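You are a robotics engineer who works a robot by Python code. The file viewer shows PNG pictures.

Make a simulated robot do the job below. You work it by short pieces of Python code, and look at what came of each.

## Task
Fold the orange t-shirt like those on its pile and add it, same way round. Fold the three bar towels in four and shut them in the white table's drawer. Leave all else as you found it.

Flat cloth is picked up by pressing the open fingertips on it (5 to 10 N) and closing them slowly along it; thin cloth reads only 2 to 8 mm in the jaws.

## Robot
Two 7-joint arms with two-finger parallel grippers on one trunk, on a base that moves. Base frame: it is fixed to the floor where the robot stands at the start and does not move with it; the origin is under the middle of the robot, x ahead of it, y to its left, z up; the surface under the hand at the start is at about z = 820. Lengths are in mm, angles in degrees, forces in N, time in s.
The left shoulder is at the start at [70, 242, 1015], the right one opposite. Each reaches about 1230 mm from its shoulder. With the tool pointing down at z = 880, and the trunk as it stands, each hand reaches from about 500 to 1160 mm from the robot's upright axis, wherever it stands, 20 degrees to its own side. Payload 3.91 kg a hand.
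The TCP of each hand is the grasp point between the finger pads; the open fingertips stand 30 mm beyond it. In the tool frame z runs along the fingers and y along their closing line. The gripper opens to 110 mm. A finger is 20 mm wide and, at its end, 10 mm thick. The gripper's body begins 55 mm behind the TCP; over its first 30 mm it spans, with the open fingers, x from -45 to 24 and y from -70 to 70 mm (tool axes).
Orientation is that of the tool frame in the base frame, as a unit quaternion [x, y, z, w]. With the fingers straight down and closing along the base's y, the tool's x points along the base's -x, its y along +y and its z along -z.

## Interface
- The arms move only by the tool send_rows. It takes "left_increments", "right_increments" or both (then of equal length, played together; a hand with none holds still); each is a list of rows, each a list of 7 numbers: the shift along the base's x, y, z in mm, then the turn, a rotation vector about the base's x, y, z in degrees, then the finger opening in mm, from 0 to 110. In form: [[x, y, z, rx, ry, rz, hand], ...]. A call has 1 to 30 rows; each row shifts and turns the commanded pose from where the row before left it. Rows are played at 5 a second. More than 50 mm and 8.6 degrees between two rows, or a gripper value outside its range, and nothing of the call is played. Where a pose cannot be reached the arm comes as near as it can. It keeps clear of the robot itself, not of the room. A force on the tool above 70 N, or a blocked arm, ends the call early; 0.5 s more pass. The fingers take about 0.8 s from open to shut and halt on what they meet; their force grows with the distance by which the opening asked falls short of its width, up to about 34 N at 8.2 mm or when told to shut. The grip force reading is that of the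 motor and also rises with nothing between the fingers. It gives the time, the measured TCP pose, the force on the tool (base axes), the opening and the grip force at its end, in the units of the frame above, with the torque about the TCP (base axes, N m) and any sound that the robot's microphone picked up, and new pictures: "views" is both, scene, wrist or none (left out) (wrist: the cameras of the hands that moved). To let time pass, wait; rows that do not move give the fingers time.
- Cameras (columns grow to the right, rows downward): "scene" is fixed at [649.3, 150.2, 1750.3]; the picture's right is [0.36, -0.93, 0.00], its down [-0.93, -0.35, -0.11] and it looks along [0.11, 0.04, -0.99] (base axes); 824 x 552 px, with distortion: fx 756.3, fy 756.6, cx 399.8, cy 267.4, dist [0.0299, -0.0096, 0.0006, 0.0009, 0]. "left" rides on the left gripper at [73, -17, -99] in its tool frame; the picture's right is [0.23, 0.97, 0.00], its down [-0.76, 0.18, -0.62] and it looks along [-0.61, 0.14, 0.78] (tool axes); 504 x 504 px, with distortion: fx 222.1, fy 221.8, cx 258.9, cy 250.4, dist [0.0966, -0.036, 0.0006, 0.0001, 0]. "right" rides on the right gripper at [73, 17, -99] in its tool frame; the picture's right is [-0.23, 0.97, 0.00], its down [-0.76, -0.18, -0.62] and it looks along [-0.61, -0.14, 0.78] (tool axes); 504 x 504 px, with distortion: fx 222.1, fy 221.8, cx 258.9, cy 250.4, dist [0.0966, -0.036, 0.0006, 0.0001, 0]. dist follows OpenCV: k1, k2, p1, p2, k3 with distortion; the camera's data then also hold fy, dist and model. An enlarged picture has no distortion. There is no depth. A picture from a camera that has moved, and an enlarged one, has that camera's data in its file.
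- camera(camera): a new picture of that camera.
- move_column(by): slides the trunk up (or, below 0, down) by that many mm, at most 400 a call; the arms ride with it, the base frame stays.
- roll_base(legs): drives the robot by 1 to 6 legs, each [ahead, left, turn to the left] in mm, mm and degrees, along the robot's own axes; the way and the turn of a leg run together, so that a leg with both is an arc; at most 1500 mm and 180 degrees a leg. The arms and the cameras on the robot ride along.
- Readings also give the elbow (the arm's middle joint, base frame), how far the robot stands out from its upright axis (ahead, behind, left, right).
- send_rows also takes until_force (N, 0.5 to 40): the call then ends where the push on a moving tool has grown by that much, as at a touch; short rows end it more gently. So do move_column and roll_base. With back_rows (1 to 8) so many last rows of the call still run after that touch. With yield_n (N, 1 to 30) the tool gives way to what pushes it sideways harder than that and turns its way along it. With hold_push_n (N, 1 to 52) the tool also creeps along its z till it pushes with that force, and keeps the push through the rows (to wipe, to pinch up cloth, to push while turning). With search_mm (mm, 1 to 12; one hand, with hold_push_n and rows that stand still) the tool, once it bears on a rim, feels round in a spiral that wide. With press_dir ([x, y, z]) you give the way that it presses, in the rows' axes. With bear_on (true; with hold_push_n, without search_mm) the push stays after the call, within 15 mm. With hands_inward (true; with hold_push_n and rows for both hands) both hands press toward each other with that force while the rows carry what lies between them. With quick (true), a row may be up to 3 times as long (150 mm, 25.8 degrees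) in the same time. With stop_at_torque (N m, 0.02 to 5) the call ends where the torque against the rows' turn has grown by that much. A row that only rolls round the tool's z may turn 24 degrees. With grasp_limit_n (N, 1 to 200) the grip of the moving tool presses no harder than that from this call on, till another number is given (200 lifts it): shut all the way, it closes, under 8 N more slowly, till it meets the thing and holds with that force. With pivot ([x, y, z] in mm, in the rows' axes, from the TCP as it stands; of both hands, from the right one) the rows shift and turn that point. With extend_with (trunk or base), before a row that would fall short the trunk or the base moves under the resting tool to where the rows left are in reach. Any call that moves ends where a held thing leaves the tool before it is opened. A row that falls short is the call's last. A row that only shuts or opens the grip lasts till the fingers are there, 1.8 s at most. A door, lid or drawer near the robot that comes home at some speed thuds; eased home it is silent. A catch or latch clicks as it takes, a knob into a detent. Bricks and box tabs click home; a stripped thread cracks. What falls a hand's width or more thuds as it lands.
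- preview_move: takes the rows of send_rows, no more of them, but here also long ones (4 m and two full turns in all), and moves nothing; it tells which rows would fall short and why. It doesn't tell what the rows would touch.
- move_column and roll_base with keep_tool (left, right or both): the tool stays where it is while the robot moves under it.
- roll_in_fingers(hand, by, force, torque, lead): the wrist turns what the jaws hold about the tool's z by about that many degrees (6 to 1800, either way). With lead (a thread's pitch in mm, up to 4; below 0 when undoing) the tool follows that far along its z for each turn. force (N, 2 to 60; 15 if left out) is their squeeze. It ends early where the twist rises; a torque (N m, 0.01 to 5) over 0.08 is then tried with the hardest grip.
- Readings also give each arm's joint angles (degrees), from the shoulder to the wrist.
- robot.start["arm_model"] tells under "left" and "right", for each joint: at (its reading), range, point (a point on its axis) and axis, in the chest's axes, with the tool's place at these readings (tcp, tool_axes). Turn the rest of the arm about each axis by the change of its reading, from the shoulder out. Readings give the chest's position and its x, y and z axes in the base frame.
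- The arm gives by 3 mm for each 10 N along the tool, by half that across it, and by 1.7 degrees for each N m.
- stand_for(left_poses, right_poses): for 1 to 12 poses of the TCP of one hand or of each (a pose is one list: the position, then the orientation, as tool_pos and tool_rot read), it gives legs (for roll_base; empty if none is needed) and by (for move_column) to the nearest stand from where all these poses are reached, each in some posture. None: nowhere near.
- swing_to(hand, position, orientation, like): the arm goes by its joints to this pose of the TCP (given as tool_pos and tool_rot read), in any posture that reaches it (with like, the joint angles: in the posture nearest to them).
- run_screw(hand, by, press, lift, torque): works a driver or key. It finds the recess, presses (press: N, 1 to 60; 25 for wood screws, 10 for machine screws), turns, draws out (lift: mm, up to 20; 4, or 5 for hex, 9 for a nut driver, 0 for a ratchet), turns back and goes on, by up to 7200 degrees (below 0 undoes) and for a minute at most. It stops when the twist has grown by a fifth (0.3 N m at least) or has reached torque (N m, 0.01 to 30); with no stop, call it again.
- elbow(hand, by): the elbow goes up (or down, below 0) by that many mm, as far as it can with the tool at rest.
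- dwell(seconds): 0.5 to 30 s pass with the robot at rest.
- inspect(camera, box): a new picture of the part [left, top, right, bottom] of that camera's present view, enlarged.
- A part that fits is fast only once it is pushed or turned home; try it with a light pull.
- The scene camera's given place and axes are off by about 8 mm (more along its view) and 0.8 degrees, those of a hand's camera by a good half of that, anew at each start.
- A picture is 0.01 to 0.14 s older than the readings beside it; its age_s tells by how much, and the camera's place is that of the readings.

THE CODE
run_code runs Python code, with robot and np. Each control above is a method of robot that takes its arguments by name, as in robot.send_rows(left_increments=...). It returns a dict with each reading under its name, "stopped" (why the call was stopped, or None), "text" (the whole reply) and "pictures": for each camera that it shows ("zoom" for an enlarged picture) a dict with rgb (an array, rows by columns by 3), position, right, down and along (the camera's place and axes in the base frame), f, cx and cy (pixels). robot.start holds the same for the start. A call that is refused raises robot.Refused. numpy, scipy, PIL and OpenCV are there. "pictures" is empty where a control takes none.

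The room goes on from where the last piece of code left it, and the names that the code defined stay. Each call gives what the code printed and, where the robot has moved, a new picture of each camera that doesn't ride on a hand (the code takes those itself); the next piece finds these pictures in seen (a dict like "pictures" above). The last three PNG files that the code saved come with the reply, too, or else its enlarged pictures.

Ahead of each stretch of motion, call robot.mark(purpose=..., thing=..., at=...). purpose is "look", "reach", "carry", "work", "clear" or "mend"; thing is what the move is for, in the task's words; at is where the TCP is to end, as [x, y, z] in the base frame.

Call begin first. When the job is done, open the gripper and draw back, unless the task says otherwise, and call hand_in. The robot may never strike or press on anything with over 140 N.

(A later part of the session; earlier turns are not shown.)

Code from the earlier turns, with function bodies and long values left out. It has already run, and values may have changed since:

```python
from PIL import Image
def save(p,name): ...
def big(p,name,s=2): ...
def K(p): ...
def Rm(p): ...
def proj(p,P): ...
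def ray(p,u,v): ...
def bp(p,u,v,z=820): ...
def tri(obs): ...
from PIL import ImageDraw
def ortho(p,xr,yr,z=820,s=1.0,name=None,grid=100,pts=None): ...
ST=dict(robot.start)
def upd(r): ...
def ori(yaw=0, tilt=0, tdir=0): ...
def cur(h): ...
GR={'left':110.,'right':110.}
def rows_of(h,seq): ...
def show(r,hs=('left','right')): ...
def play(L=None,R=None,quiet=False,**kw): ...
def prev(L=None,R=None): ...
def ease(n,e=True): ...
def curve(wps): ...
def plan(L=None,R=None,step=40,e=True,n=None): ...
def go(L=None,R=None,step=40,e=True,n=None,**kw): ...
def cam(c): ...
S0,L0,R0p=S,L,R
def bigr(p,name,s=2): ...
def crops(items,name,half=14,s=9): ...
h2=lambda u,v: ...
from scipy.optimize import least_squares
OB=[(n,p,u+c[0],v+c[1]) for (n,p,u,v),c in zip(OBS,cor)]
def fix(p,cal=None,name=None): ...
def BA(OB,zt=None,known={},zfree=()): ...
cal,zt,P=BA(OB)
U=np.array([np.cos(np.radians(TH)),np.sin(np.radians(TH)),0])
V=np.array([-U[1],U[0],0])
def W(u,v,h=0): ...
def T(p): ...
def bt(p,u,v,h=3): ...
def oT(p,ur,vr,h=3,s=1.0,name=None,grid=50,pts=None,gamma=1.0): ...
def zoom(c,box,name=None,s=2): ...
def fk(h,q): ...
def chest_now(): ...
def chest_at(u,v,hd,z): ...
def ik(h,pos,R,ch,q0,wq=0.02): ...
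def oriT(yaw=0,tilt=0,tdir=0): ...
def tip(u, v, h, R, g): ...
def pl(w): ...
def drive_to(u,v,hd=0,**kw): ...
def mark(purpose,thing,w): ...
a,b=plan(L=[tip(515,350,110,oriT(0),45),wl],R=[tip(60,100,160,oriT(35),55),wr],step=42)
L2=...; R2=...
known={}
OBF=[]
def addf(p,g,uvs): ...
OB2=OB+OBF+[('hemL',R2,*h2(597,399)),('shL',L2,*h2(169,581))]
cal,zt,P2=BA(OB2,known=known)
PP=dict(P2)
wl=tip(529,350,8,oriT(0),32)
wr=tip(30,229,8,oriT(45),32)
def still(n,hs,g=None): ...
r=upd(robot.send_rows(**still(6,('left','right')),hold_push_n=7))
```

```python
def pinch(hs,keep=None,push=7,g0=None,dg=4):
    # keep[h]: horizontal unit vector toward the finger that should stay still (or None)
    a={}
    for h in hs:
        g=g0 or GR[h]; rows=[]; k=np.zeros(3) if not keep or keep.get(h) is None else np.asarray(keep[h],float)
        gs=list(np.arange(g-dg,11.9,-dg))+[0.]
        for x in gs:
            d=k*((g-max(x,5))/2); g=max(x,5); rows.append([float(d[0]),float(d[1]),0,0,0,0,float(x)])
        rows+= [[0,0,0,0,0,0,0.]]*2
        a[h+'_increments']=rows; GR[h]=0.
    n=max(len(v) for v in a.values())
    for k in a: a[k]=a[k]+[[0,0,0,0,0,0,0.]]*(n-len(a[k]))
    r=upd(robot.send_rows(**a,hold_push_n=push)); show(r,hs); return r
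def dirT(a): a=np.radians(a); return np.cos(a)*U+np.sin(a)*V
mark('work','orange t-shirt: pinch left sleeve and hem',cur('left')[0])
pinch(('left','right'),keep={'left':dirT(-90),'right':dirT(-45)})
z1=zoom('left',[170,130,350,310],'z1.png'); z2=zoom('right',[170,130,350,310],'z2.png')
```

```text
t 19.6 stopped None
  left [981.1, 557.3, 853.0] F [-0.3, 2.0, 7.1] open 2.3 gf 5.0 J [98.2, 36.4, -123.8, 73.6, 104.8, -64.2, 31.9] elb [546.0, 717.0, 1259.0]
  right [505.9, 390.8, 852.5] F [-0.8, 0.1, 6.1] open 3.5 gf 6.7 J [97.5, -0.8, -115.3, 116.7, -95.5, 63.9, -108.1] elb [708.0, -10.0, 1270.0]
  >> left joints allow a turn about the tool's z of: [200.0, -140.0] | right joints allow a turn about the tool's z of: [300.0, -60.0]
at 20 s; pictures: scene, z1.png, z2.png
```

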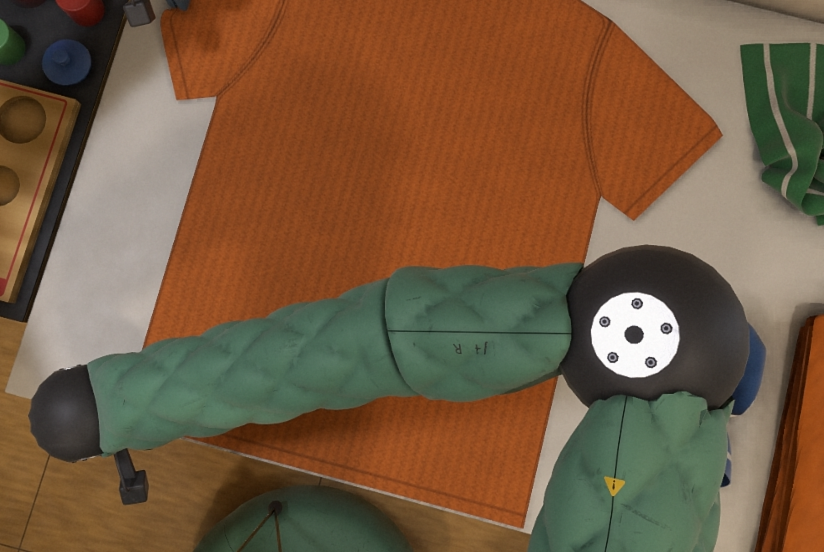

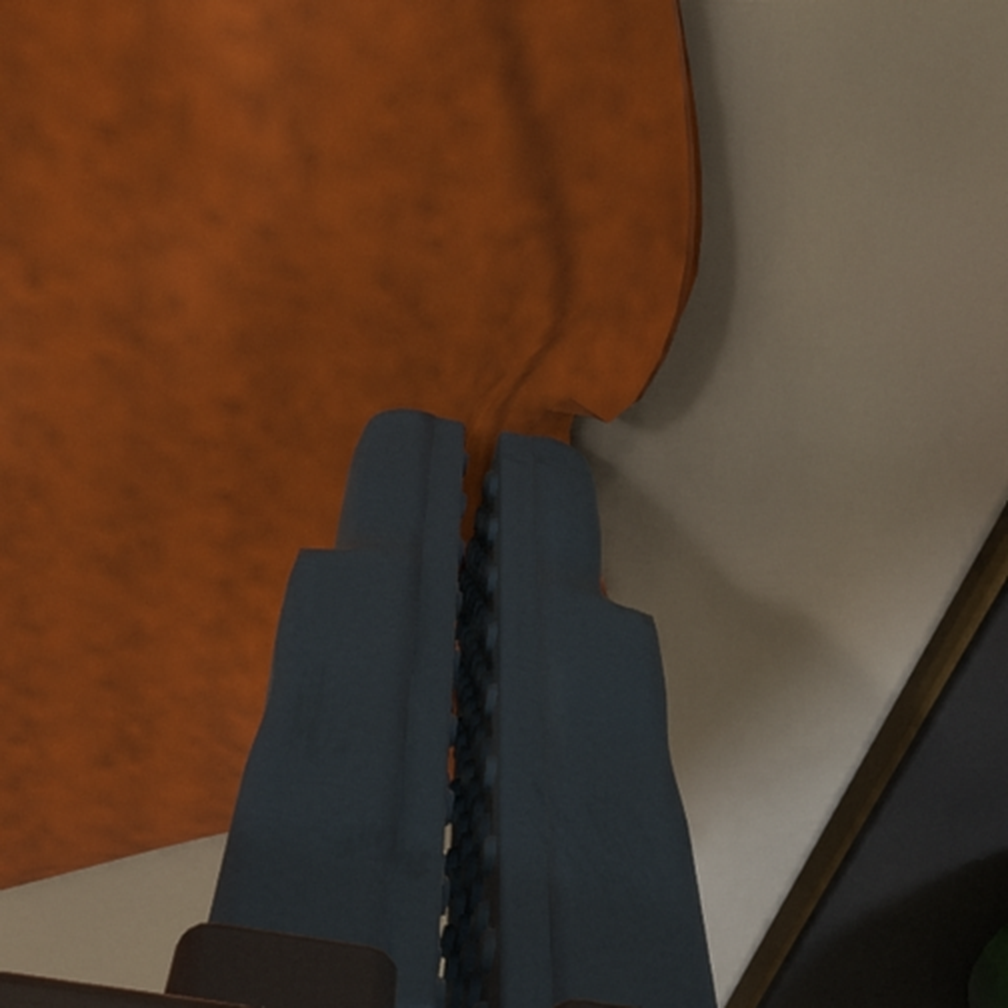

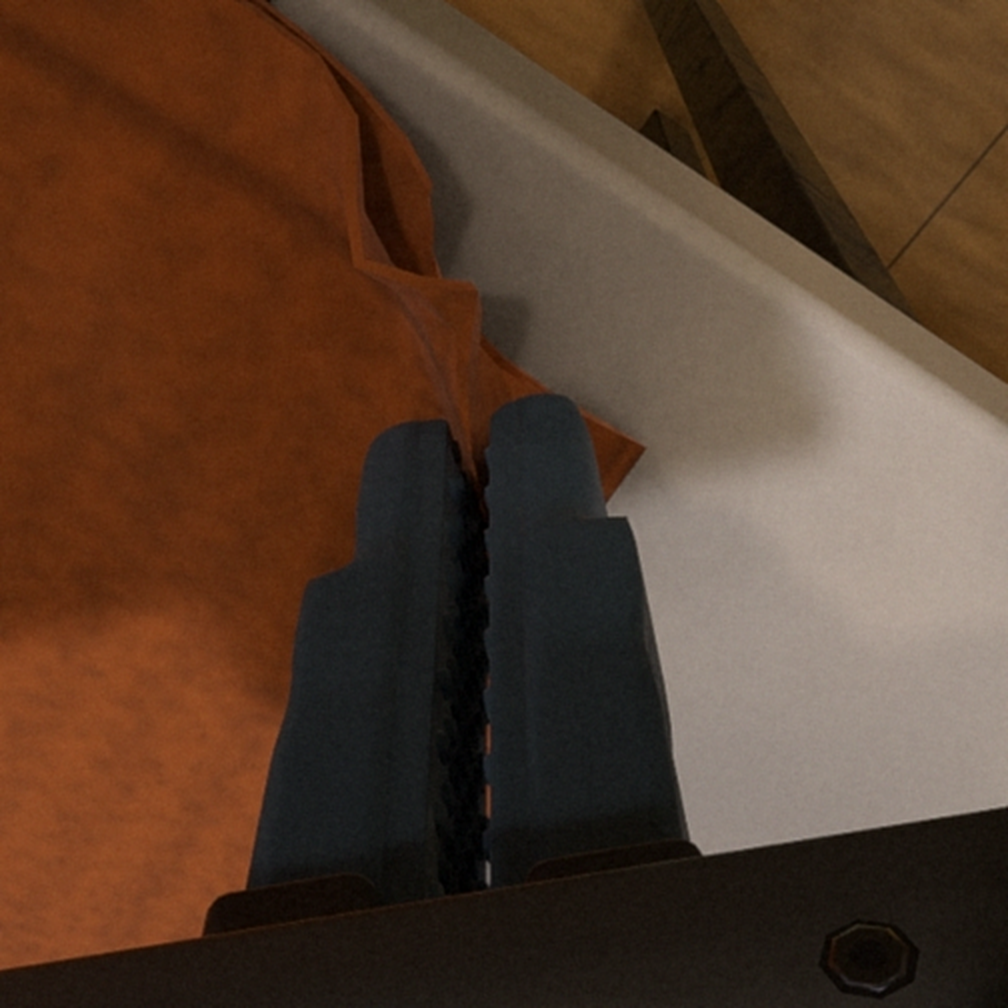

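```python
def BA(OB,zt=None,known={},zfree=()):
    names=sorted({o[0] for o in OB}-set(known))
    X0=np.array([[bp(o[1],o[2],o[3],822) for o in OB if o[0]==n][0] for n in names])
    def unpack(x): return {'scene':x[:6],'left':x[6:12],'right':x[12:18]},x[18],dict(zip(names,x[19:].reshape(-1,3)))
    def res(x):
        cal,z,P=unpack(x); P.update(known); r=[]
        for n,p,u,v in OB: r+=list((proj(fix(p,cal),np.array(P[n]))-[u,v])/(1.5 if n in known else 0.6))
        r+=list(x[:6]/[5,5,12,.5,.5,.5])+list(x[6:12]/[3,3,8,.4,.4,.4])+list(x[12:18]/[3,3,8,.4,.4,.4])
        r.append((z-zt)/0.5)
        for n in names:
            if n in zfree: continue
            r.append((P[n][2]-z)/0.5 if n.startswith('tab') else (P[n][2]-z-3.5)/1.5)
        return np.array(r)
    s=least_squares(res,np.r_[np.zeros(18),820,X0.ravel()],x_scale='jac')
    cal,z,P=unpack(s.x); print('rms',np.sqrt(np.mean(s.fun[:2*len(OB)]**2)),'z',z)
    return cal,z,P
cal,zt,P=BA(OB2,zt=820,known=known); CAL=cal; ZT=820.
for k,v in cal.items(): print(k,np.round(v,2).tolist())
for n,v in P.items(): print(n,T(v))
S3=cam('scene')
print('now pitR',bt(S3,600,196),'hemR',bt(S3,523,527),'slR2',bt(S3,722,135))
oT(S3,(-100,750),(-550,450),s=1.1,name='o1.png')
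print(T(cur('left')[0]),T(cur('right')[0]))
r=robot.camera(camera='left'); print(r['text'])
```

```text
rms 0.4862276757421825 z 819.692302494255
scene [6.06, -3.12, 0.67, -0.13, -0.74, -0.2]
left [5.18, -2.09, 10.67, -0.17, 0.46, -0.08]
right [0.68, 0.78, -3.97, 0.83, -0.53, -0.3]
gc [ 655.9 -368.6    3.1]
hemL [  7.5 253.2   2.6]
hemR [   6.5 -245.     3.2]
neckL [709.1  77.3   3.2]
pitL [421.5 252.1   3.5]
pitR [ 420.8 -246.6    2.9]
shL [649.1 213.    2.5]
shR [ 648.2 -207.7    2.2]
slL1 [402.1 298.7   3.1]
slL2 [537.  380.2   3.2]
slR1 [ 400.9 -293.7    2.7]
slR2 [ 535.4 -376.     3.3]
tabL [  3.1 398.1  -0.3]
tabR [   2.3 -818.5   -0.3]
now pitR [ 419.5 -241.6    3. ] hemR [   7.1 -242.2    3. ] slR2 [ 534.6 -371.9    3. ]
[528.8 337.2  33. ] [ 39.1 220.   32.5]
taken
at 20 s; pictures: o1.png
```

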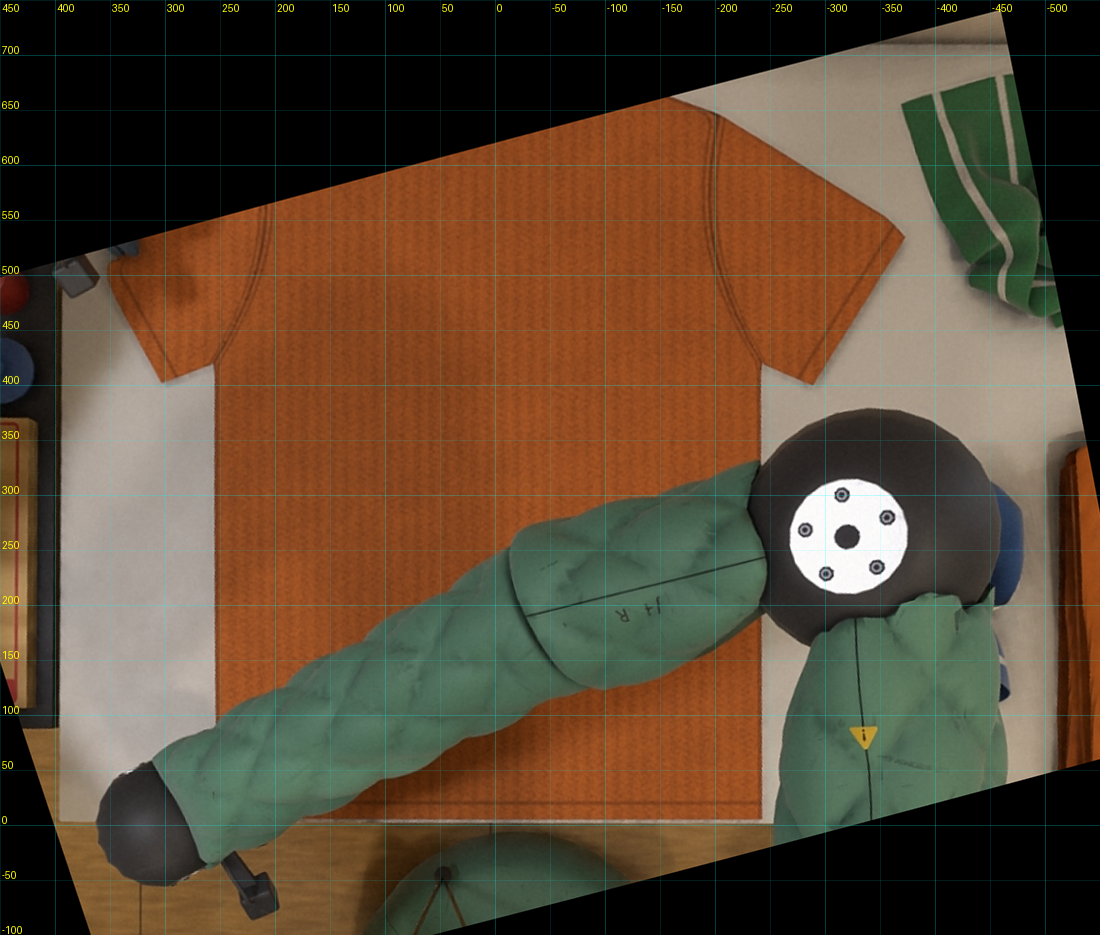

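```python
def tipnow(h): p,R,_=cur(h); return T(p+30*R.apply([0,0,1]))
def fold_seq(p0,p1,hend,yaw0,tilt,ths,k=0.9,yaw1=None,g=0,hmin=0):
    p0=np.array(p0,float); p1=np.array(p1,float); d=p1-p0[:2]; r=np.linalg.norm(d)/2
    tdir=np.degrees(np.arctan2(-d[1],-d[0])); out=[]
    for th in ths:
        t=np.radians(th); s=(1-np.cos(t))/2
        # near the gravity-fold path: between a triangle and a half ellipse
        hh=k*r*(0.65*np.sin(t)+0.35*(1-abs(2*s-1)))+p0[2]+(hend-p0[2])*s
        q=p0[:2]+d*s; f=np.clip((th-40)/140,0,1); f=f*f*(3-2*f)
        yw=yaw0 if yaw1 is None else yaw0+(yaw1-yaw0)*f
        out.append(tip(q[0],q[1],hh,oriT(yw,tilt*f,tdir),g))
    return out
ths=180*ease(18)
sl=fold_seq(tipnow('left'),(529,-45),18,0,40,ths); sr=fold_seq(tipnow('right'),(40,70),18,45,40,ths)
prev(sl,sr)
mark('work','orange t-shirt: fold left side in',sl[-1])
play(sl[:7],sr[:7])
La=cam('left');Ra=cam('right'); big(La,'L.png'); big(Ra,'R.png')
```

```text
PREVIEW every row is in reach
t 22.2 stopped None
  left [993.7, 437.8, 993.8] F [-0.1, 0.0, -0.1] open 2.0 gf 4.2 J [107.0, 29.8, -121.6, 77.5, 107.4, -73.7, 41.0] elb [569.0, 664.0, 1339.0]
  right [512.0, 340.9, 909.2] F [0.1, 0.2, 0.1] open 3.5 gf 6.6 J [101.1, 6.9, -112.6, 124.4, -95.2, 63.2, -107.8] elb [711.0, -82.1, 1307.0]
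  >> left joints allow a turn about the tool's z of: [210.0, -140.0] | right joints allow a turn about the tool's z of: [280.0, -60.0]
at 23 s; pictures: scene, L.png, R.png
```

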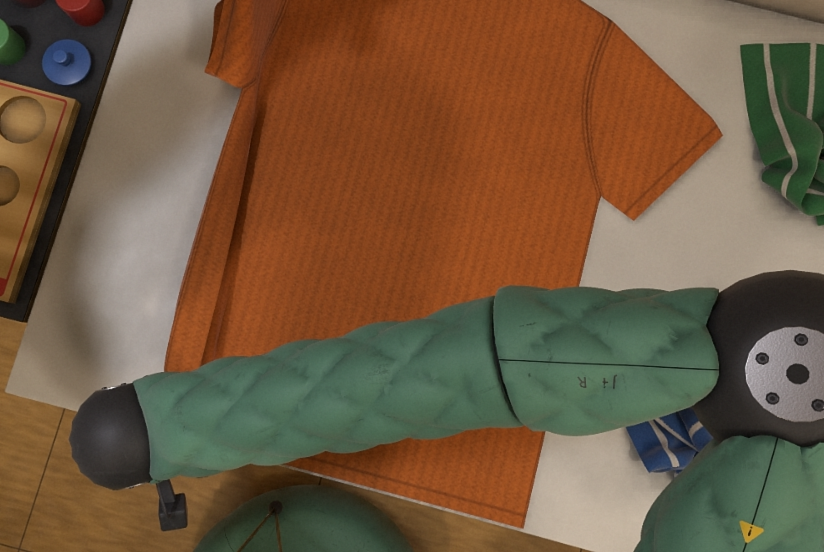

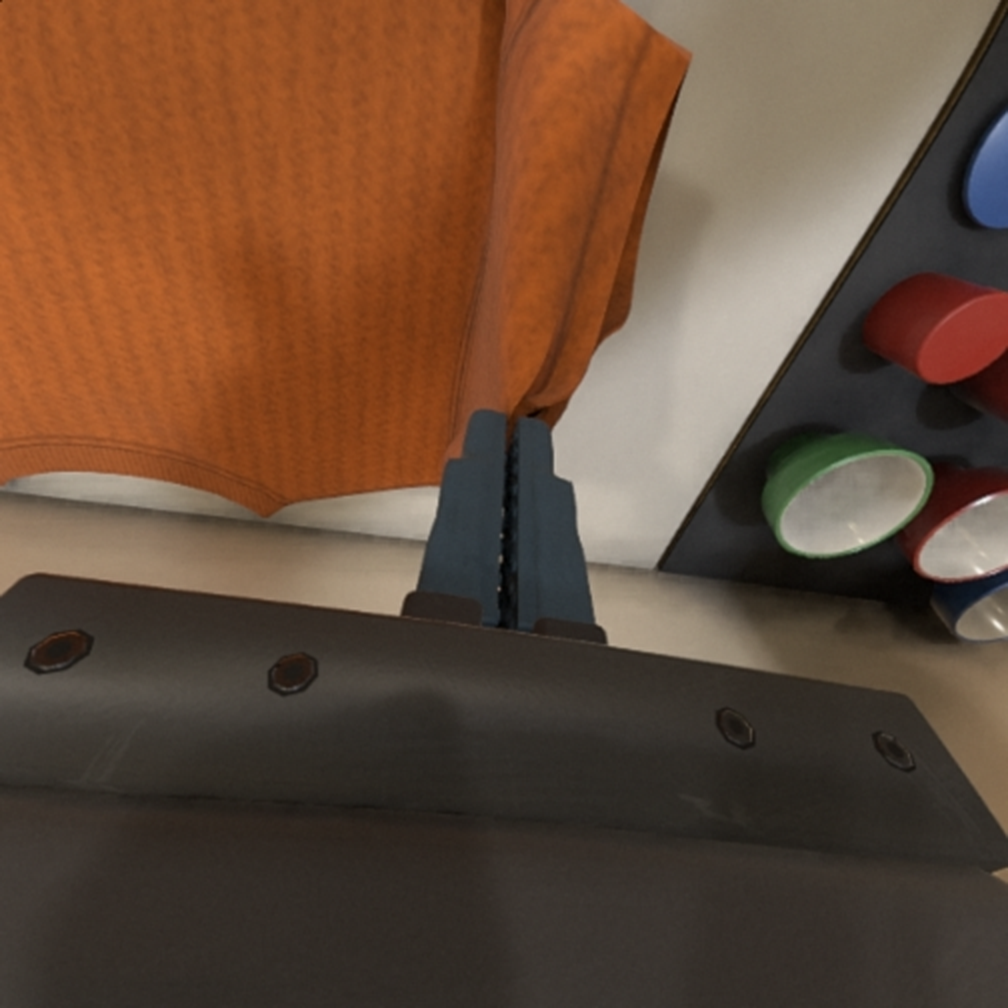

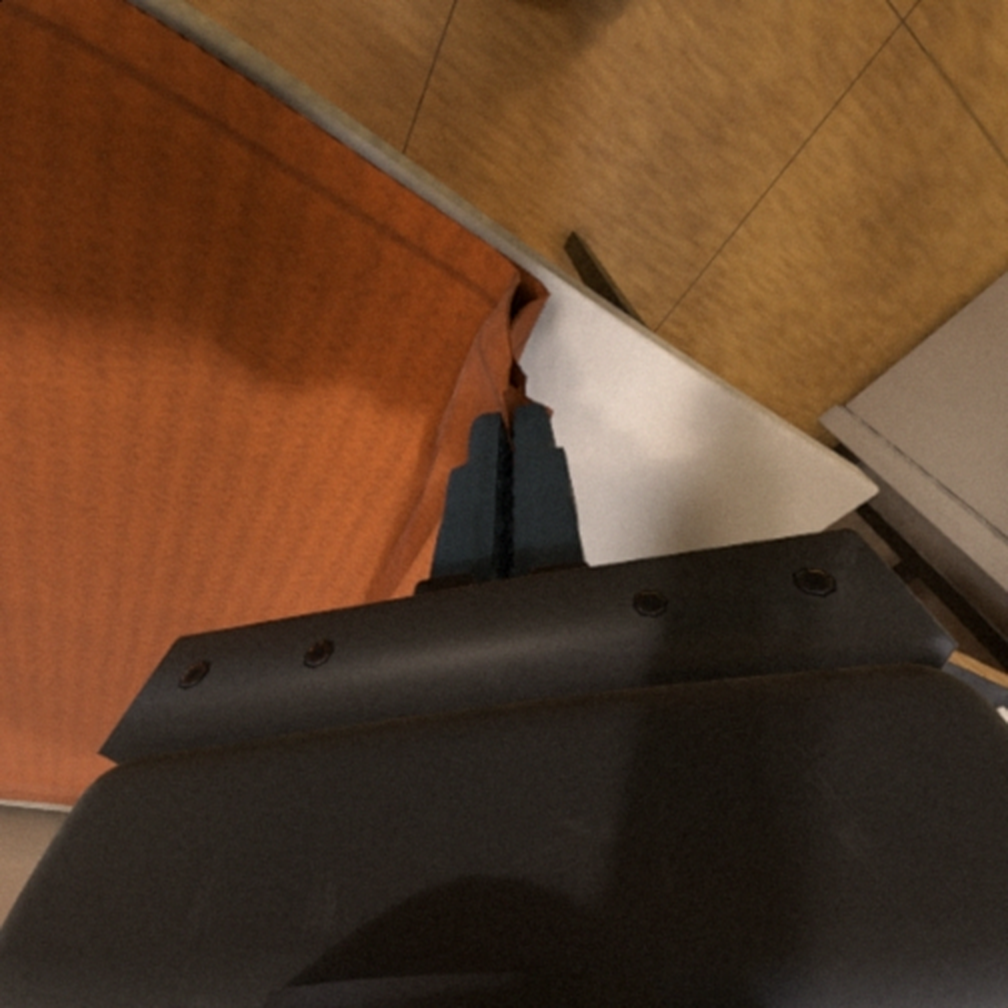

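```python
play(sl[7:],sr[7:])
La=cam('left');Ra=cam('right'); big(La,'L.png'); big(Ra,'R.png'); S3=cam('scene')
oT(S3,(-100,750),(-450,450),s=1.1,name='o1.png')
```

```text
t 27.6 stopped None
  left [1022.1, 156.0, 860.9] F [0.2, -0.2, 0.5] open 2.0 gf 4.2 J [92.1, -7.9, -126.5, 48.6, 92.2, -96.3, 54.1] elb [667.0, 328.0, 1214.0]
  right [524.0, 225.3, 861.0] F [0.0, -0.2, 0.5] open 3.1 gf 6.4 J [84.7, 36.9, -114.6, 136.4, -129.1, 36.1, -111.9] elb [655.0, -356.0, 1158.9]
  >> left joints allow a turn about the tool's z of: [220.0, -120.0] | right joints allow a turn about the tool's z of: [350.0, -100.0]
at 28 s; pictures: scene, L.png, R.png, o1.png
```

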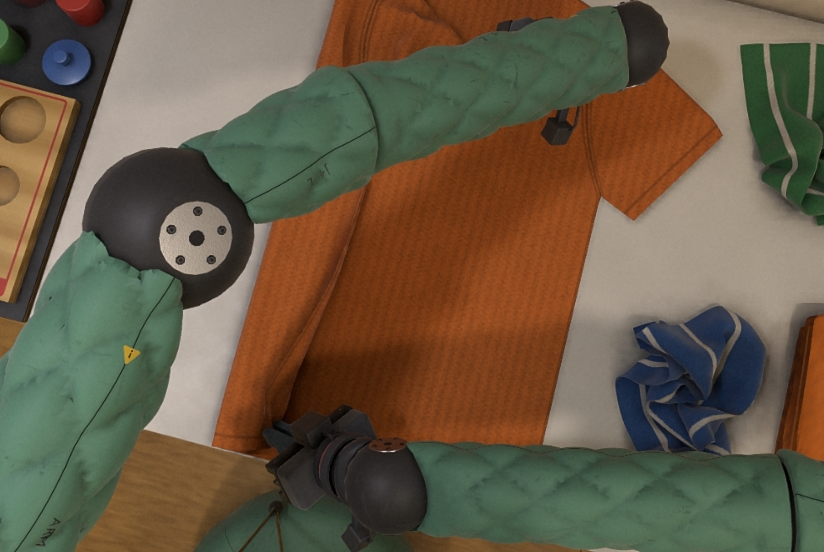

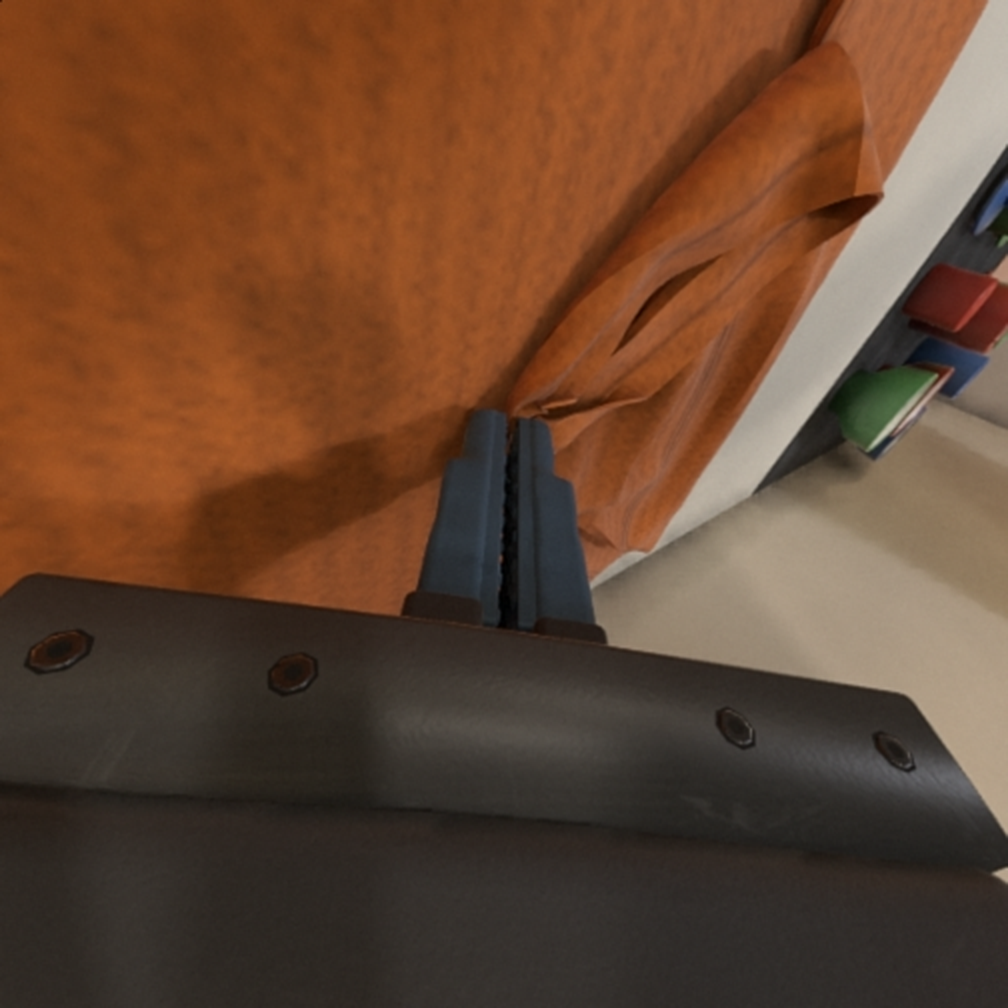

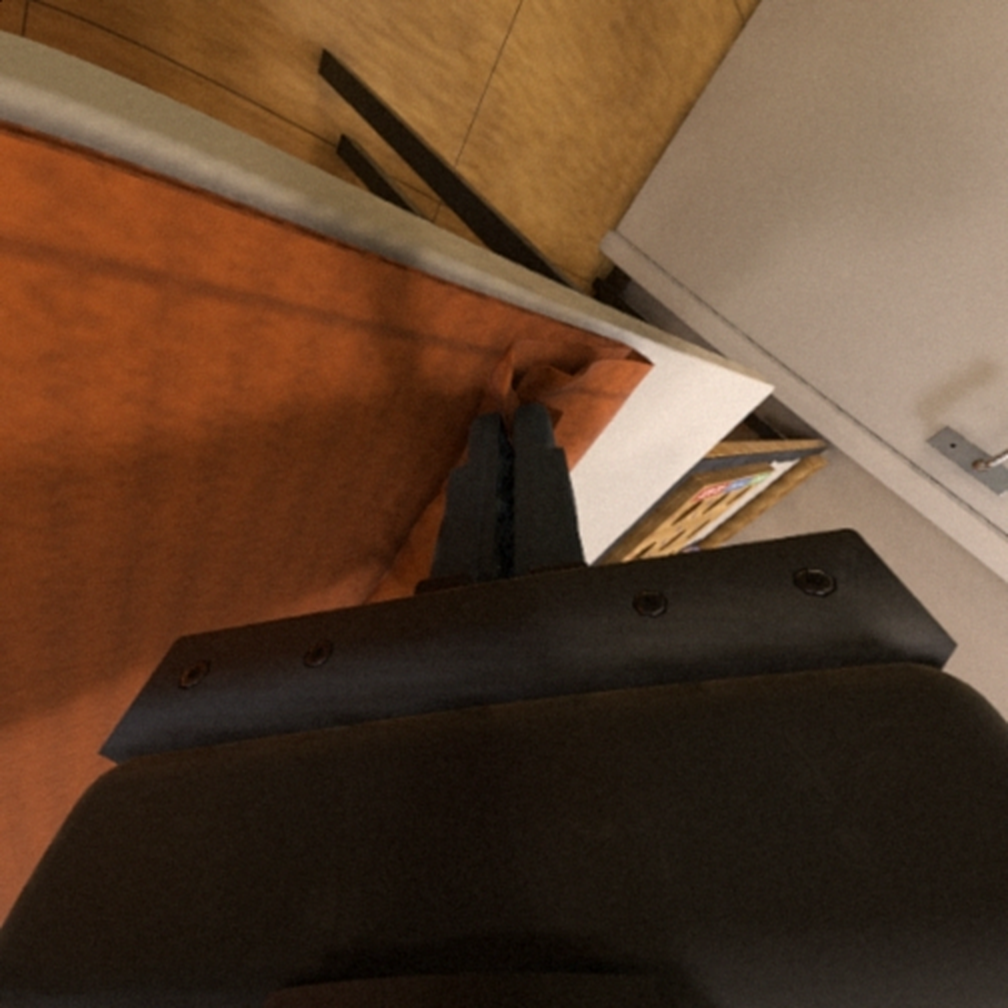

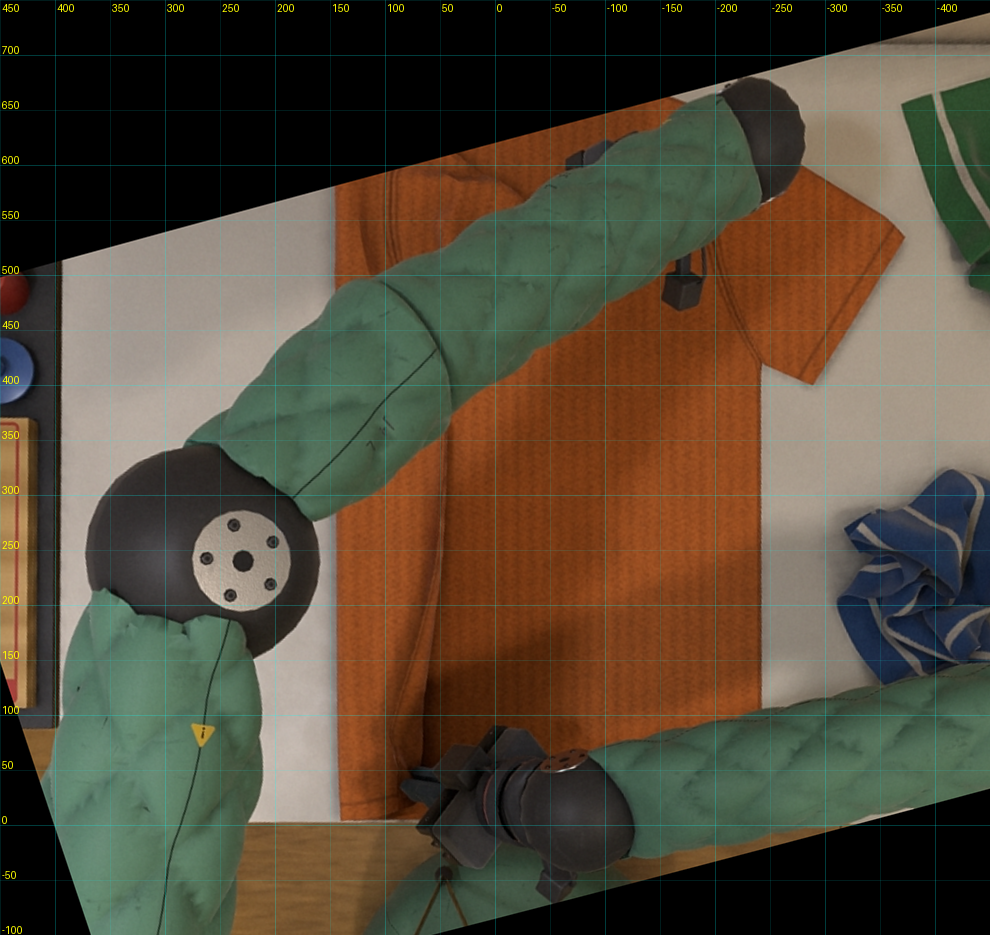

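```python
def back(h,d,g,dz=0,extra=(0,0,0)):
    p,R,_=cur(h); return (p-d*R.apply([0,0,1])+[0,0,dz]+np.array(extra,float),R,g)
mark('clear','orange t-shirt',back('left',50,26)[0])
play([back('left',0,16),back('left',3,26,2),back('left',20,26,4),back('left',45,26,12)],[back('right',0,16),back('right',3,26,2),back('right',20,26,4),back('right',45,26,12)],quiet=True)
wl=tip(28,-226,110,oriT(-45),30); wr=tip(515,-345,110,oriT(0),30)
a,b=plan(L=[tip(400,-40,130,oriT(-10,20,90),30),tip(150,-110,140,oriT(-30,5,90),30),wl],R=[tip(90,-130,130,oriT(30,20,90),30),tip(300,-310,140,oriT(10,5,90),30),wr],step=42)
r=prev(a,b)
if 'every row' in r['text']:
    mark('reach','orange t-shirt, right sleeve and hem',wr)
    play(a,b)
    La=cam('left');Ra=cam('right'); big(La,'L.png'); big(Ra,'R.png'); S3=cam('scene')
    oT(S3,(-100,750),(-450,450),s=1.1,name='o1.png')
```

```text
PREVIEW every row is in reach
t 34.9 stopped None
  left [540.4, -49.3, 958.5] F [0.0, 0.1, 0.0] open 29.2 gf 0.1 J [101.1, 1.7, -105.2, 119.9, 92.0, -71.6, 71.6] elb [659.0, 411.0, 1310.0]
  right [1037.5, -121.5, 959.6] F [-0.1, 0.0, 0.1] open 29.2 gf 0.0 J [104.6, 40.7, -120.8, 78.9, -74.6, 71.6, -147.1] elb [630.0, -390.0, 1306.0]
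  >> left joints allow a turn about the tool's z of: [240.0, -100.0] | right joints allow a turn about the tool's z of: [320.0, -20.0]
at 35 s; pictures: scene, L.png, R.png, o1.png
```

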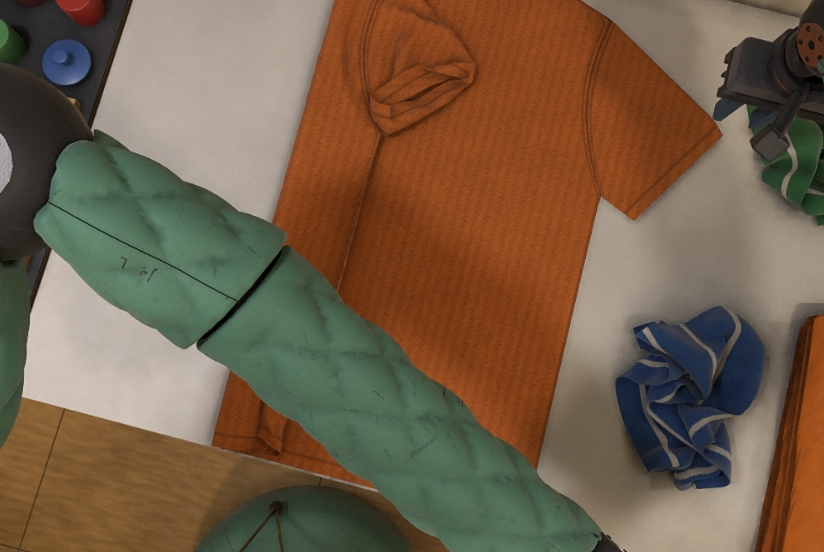

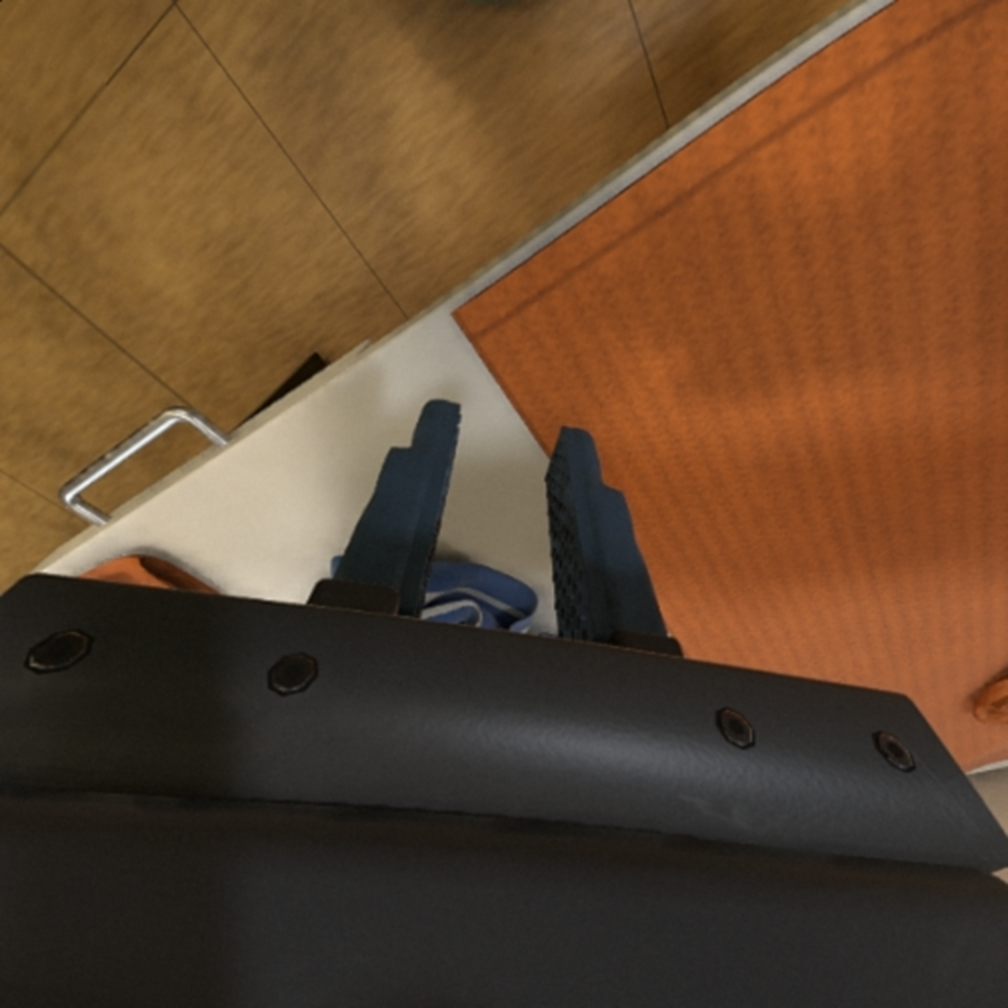

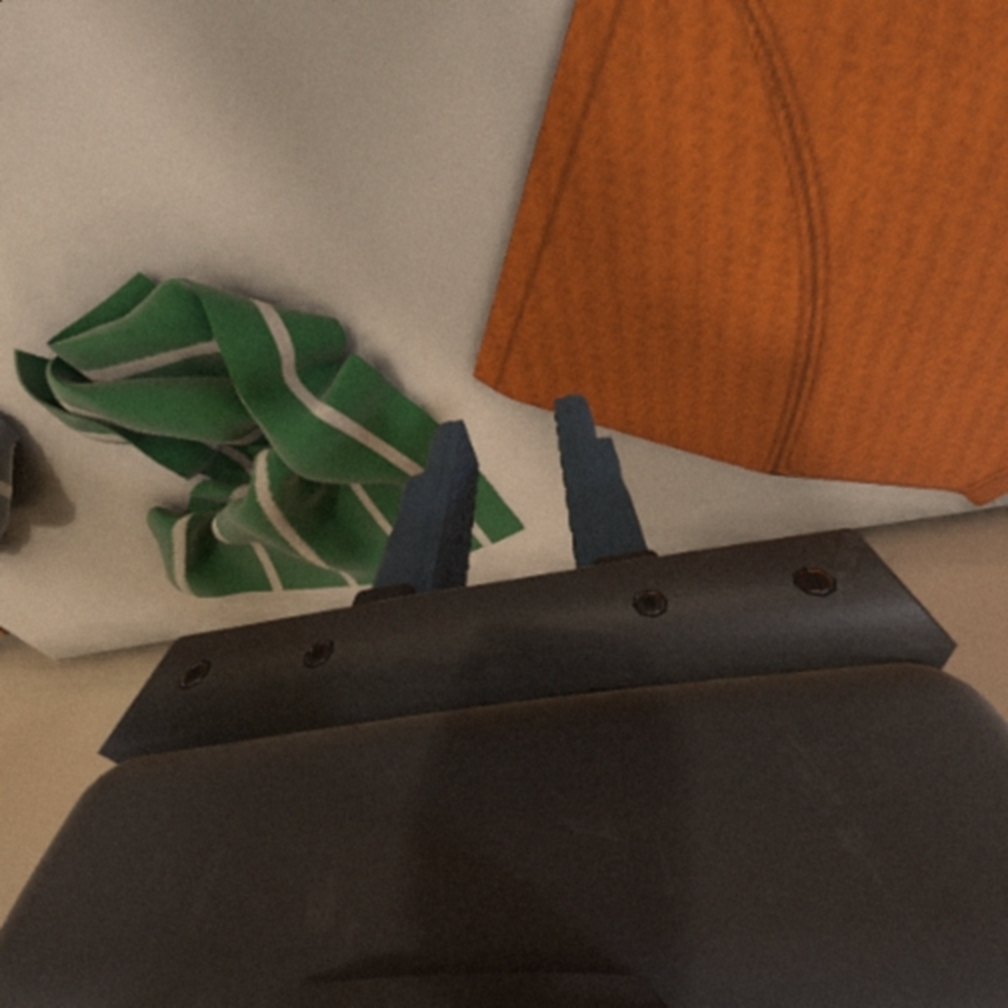

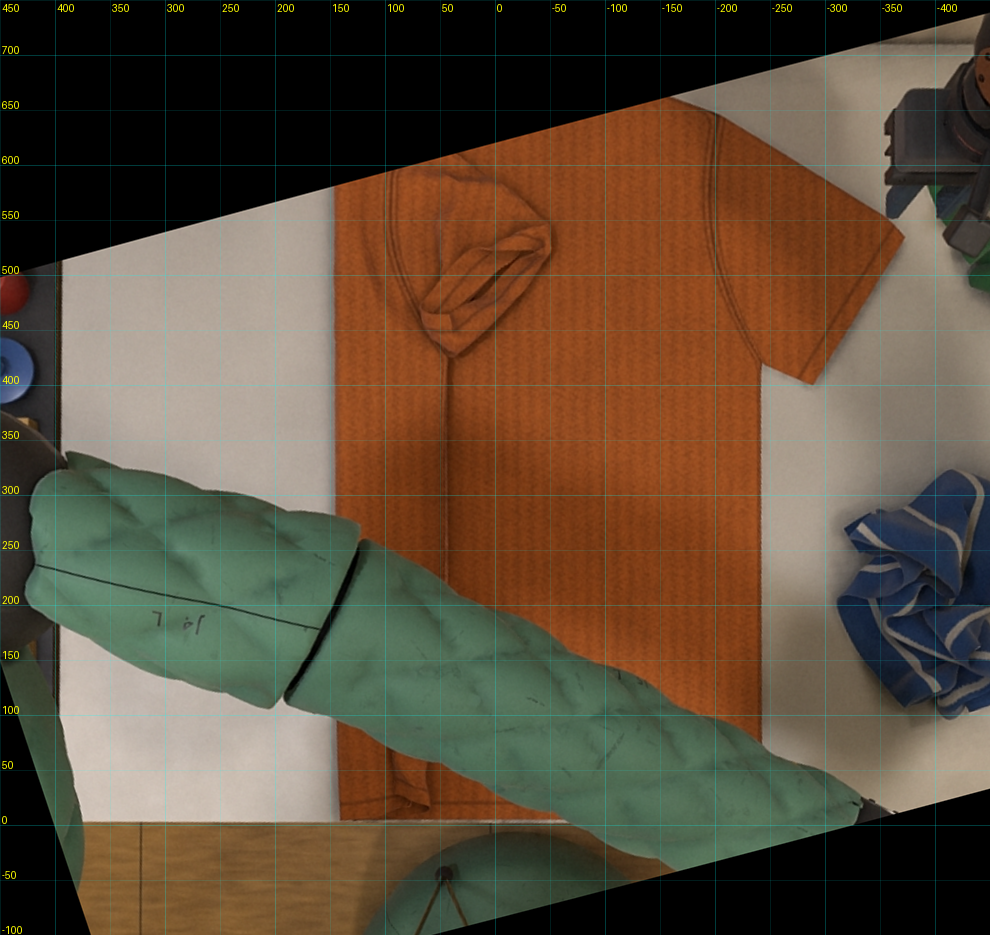

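```python
Lh=La
print('hemR',bt(La,*h2(452,313)),'slR2',bt(Ra,*h2(475,375)))
wl=tip(25,-224,9,oriT(-45),26); wr=tip(529,-345,9,oriT(0),28)
mark('reach','orange t-shirt, right sleeve and hem',tip(529,-345,3,oriT(0),28))
go(L=[wl],R=[wr],step=35,quiet=True)
r=upd(robot.send_rows(**still(4,('left','right')),hold_push_n=7)); show(r)
mark('work','orange t-shirt: pinch right sleeve and hem',cur('right')[0])
pinch(('left','right'),keep={'left':dirT(45),'right':dirT(90)})
z1=zoom('left',[170,130,350,310],'z1.png'); z2=zoom('right',[170,130,350,310],'z2.png')
print(tipnow('left'),tipnow('right'))
```

```text
hemR [   6.  -242.1    3. ] slR2 [ 536.  -371.7    3. ]
t 38.2 stopped None
  left [537.5, -52.4, 852.9] F [-0.2, -0.1, 4.7] open 26.1 gf 0.1 J [94.6, -0.9, -113.1, 117.0, 82.6, -67.3, 73.3] elb [668.0, 389.0, 1245.0]
  right [1051.2, -121.1, 852.3] F [-0.5, -0.6, 8.8] open 26.5 gf 0.8 J [97.1, 37.6, -122.1, 73.3, -76.2, 65.0, -148.8] elb [653.0, -364.0, 1252.0]
  >> left joints allow a turn about the tool's z of: [240.0, -100.0] | right joints allow a turn about the tool's z of: [330.0, -20.0]
t 39.8 stopped None
  left [544.1, -44.4, 852.8] F [-0.5, -1.3, 6.4] open 0.0 gf 27.1 J [94.7, 0.1, -113.2, 117.2, 82.7, -67.3, 72.5] elb [668.0, 399.0, 1245.0]
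  right [1050.8, -109.5, 852.4] F [-0.7, -1.7, 7.3] open 0.0 gf 26.3 J [97.0, 36.9, -121.9, 73.3, -76.2, 65.4, -148.2] elb [656.0, -358.0, 1251.0]
  >> left joints allow a turn about the tool's z of: [240.0, -100.0] | right joints allow a turn about the tool's z of: [320.0, -20.0]
[  32.7 -216.9    2.8] [ 530.1 -333.4    2.4]
at 40 s; pictures: scene, z1.png, z2.png
```

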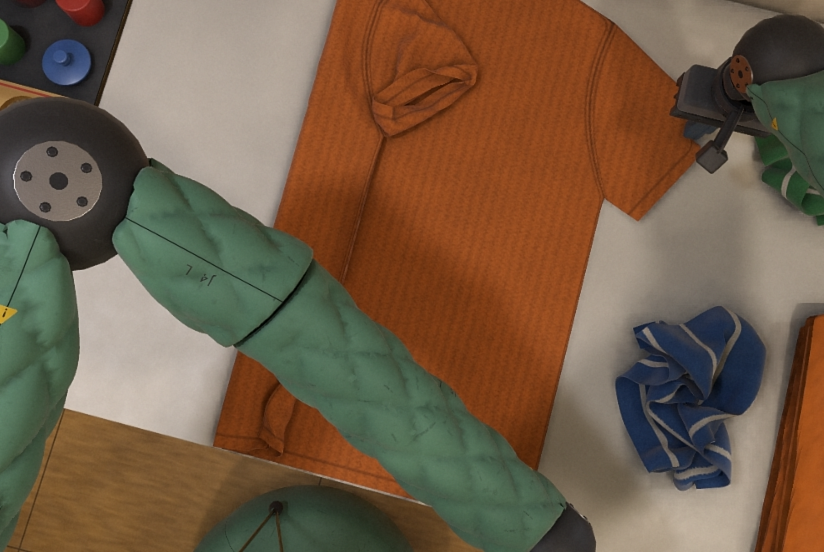

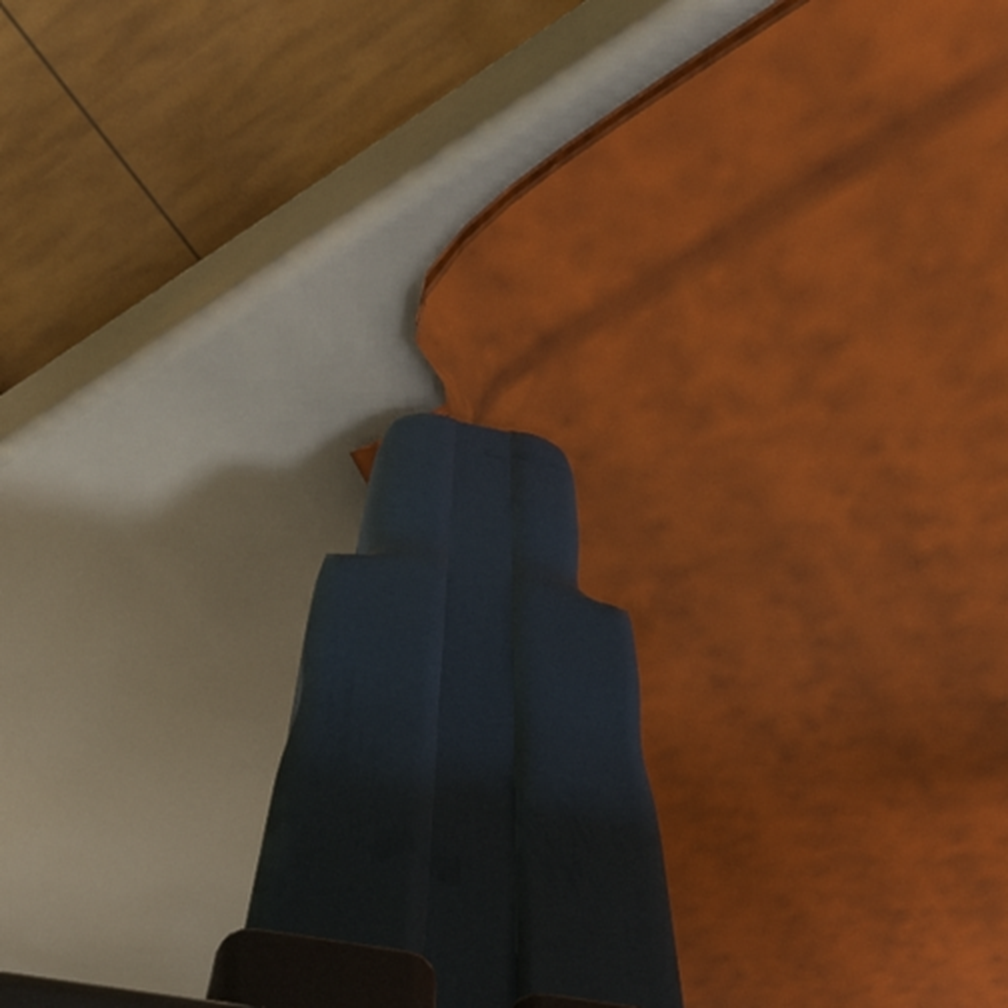

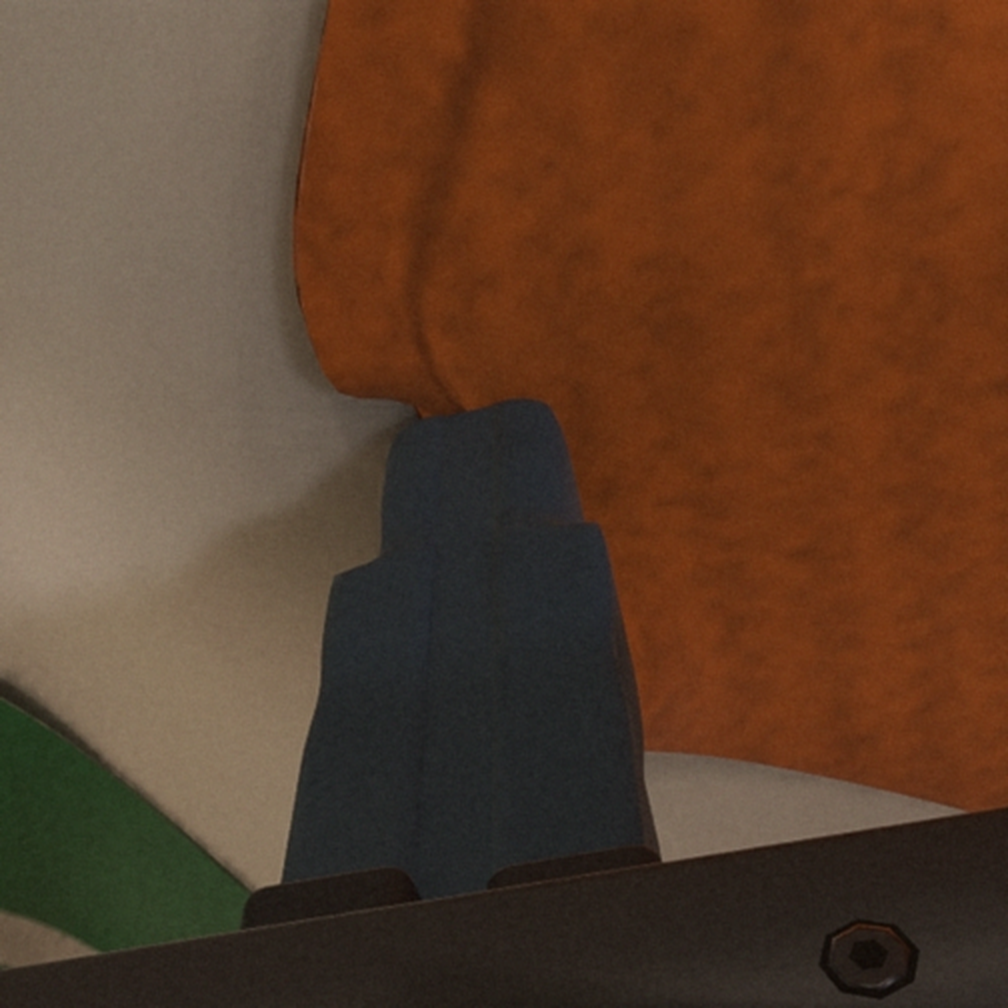

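```python
mark('mend','orange t-shirt: missed pinch',back('right',14,0)[0])
play([back('left',7,0),back('left',14,0)],[back('right',7,0),back('right',14,0)])
z1=zoom('left',[170,130,350,310],'z1.png'); z2=zoom('right',[170,130,350,310],'z2.png')
```

```text
t 40.6 stopped None
  left [543.9, -43.8, 863.7] F [0.3, -0.3, -0.2] open 0.0 gf 25.9 J [95.4, 0.3, -112.4, 117.7, 83.5, -67.9, 72.5] elb [667.0, 401.0, 1252.0]
  right [1049.7, -110.0, 864.1] F [-0.1, -0.2, -0.3] open 0.0 gf 26.3 J [97.8, 37.4, -121.6, 74.2, -76.3, 66.0, -147.8] elb [653.0, -362.0, 1258.0]
  >> left joints allow a turn about the tool's z of: [240.0, -100.0] | right joints allow a turn about the tool's z of: [320.0, -20.0]
at 41 s; pictures: scene, z1.png, z2.png
```

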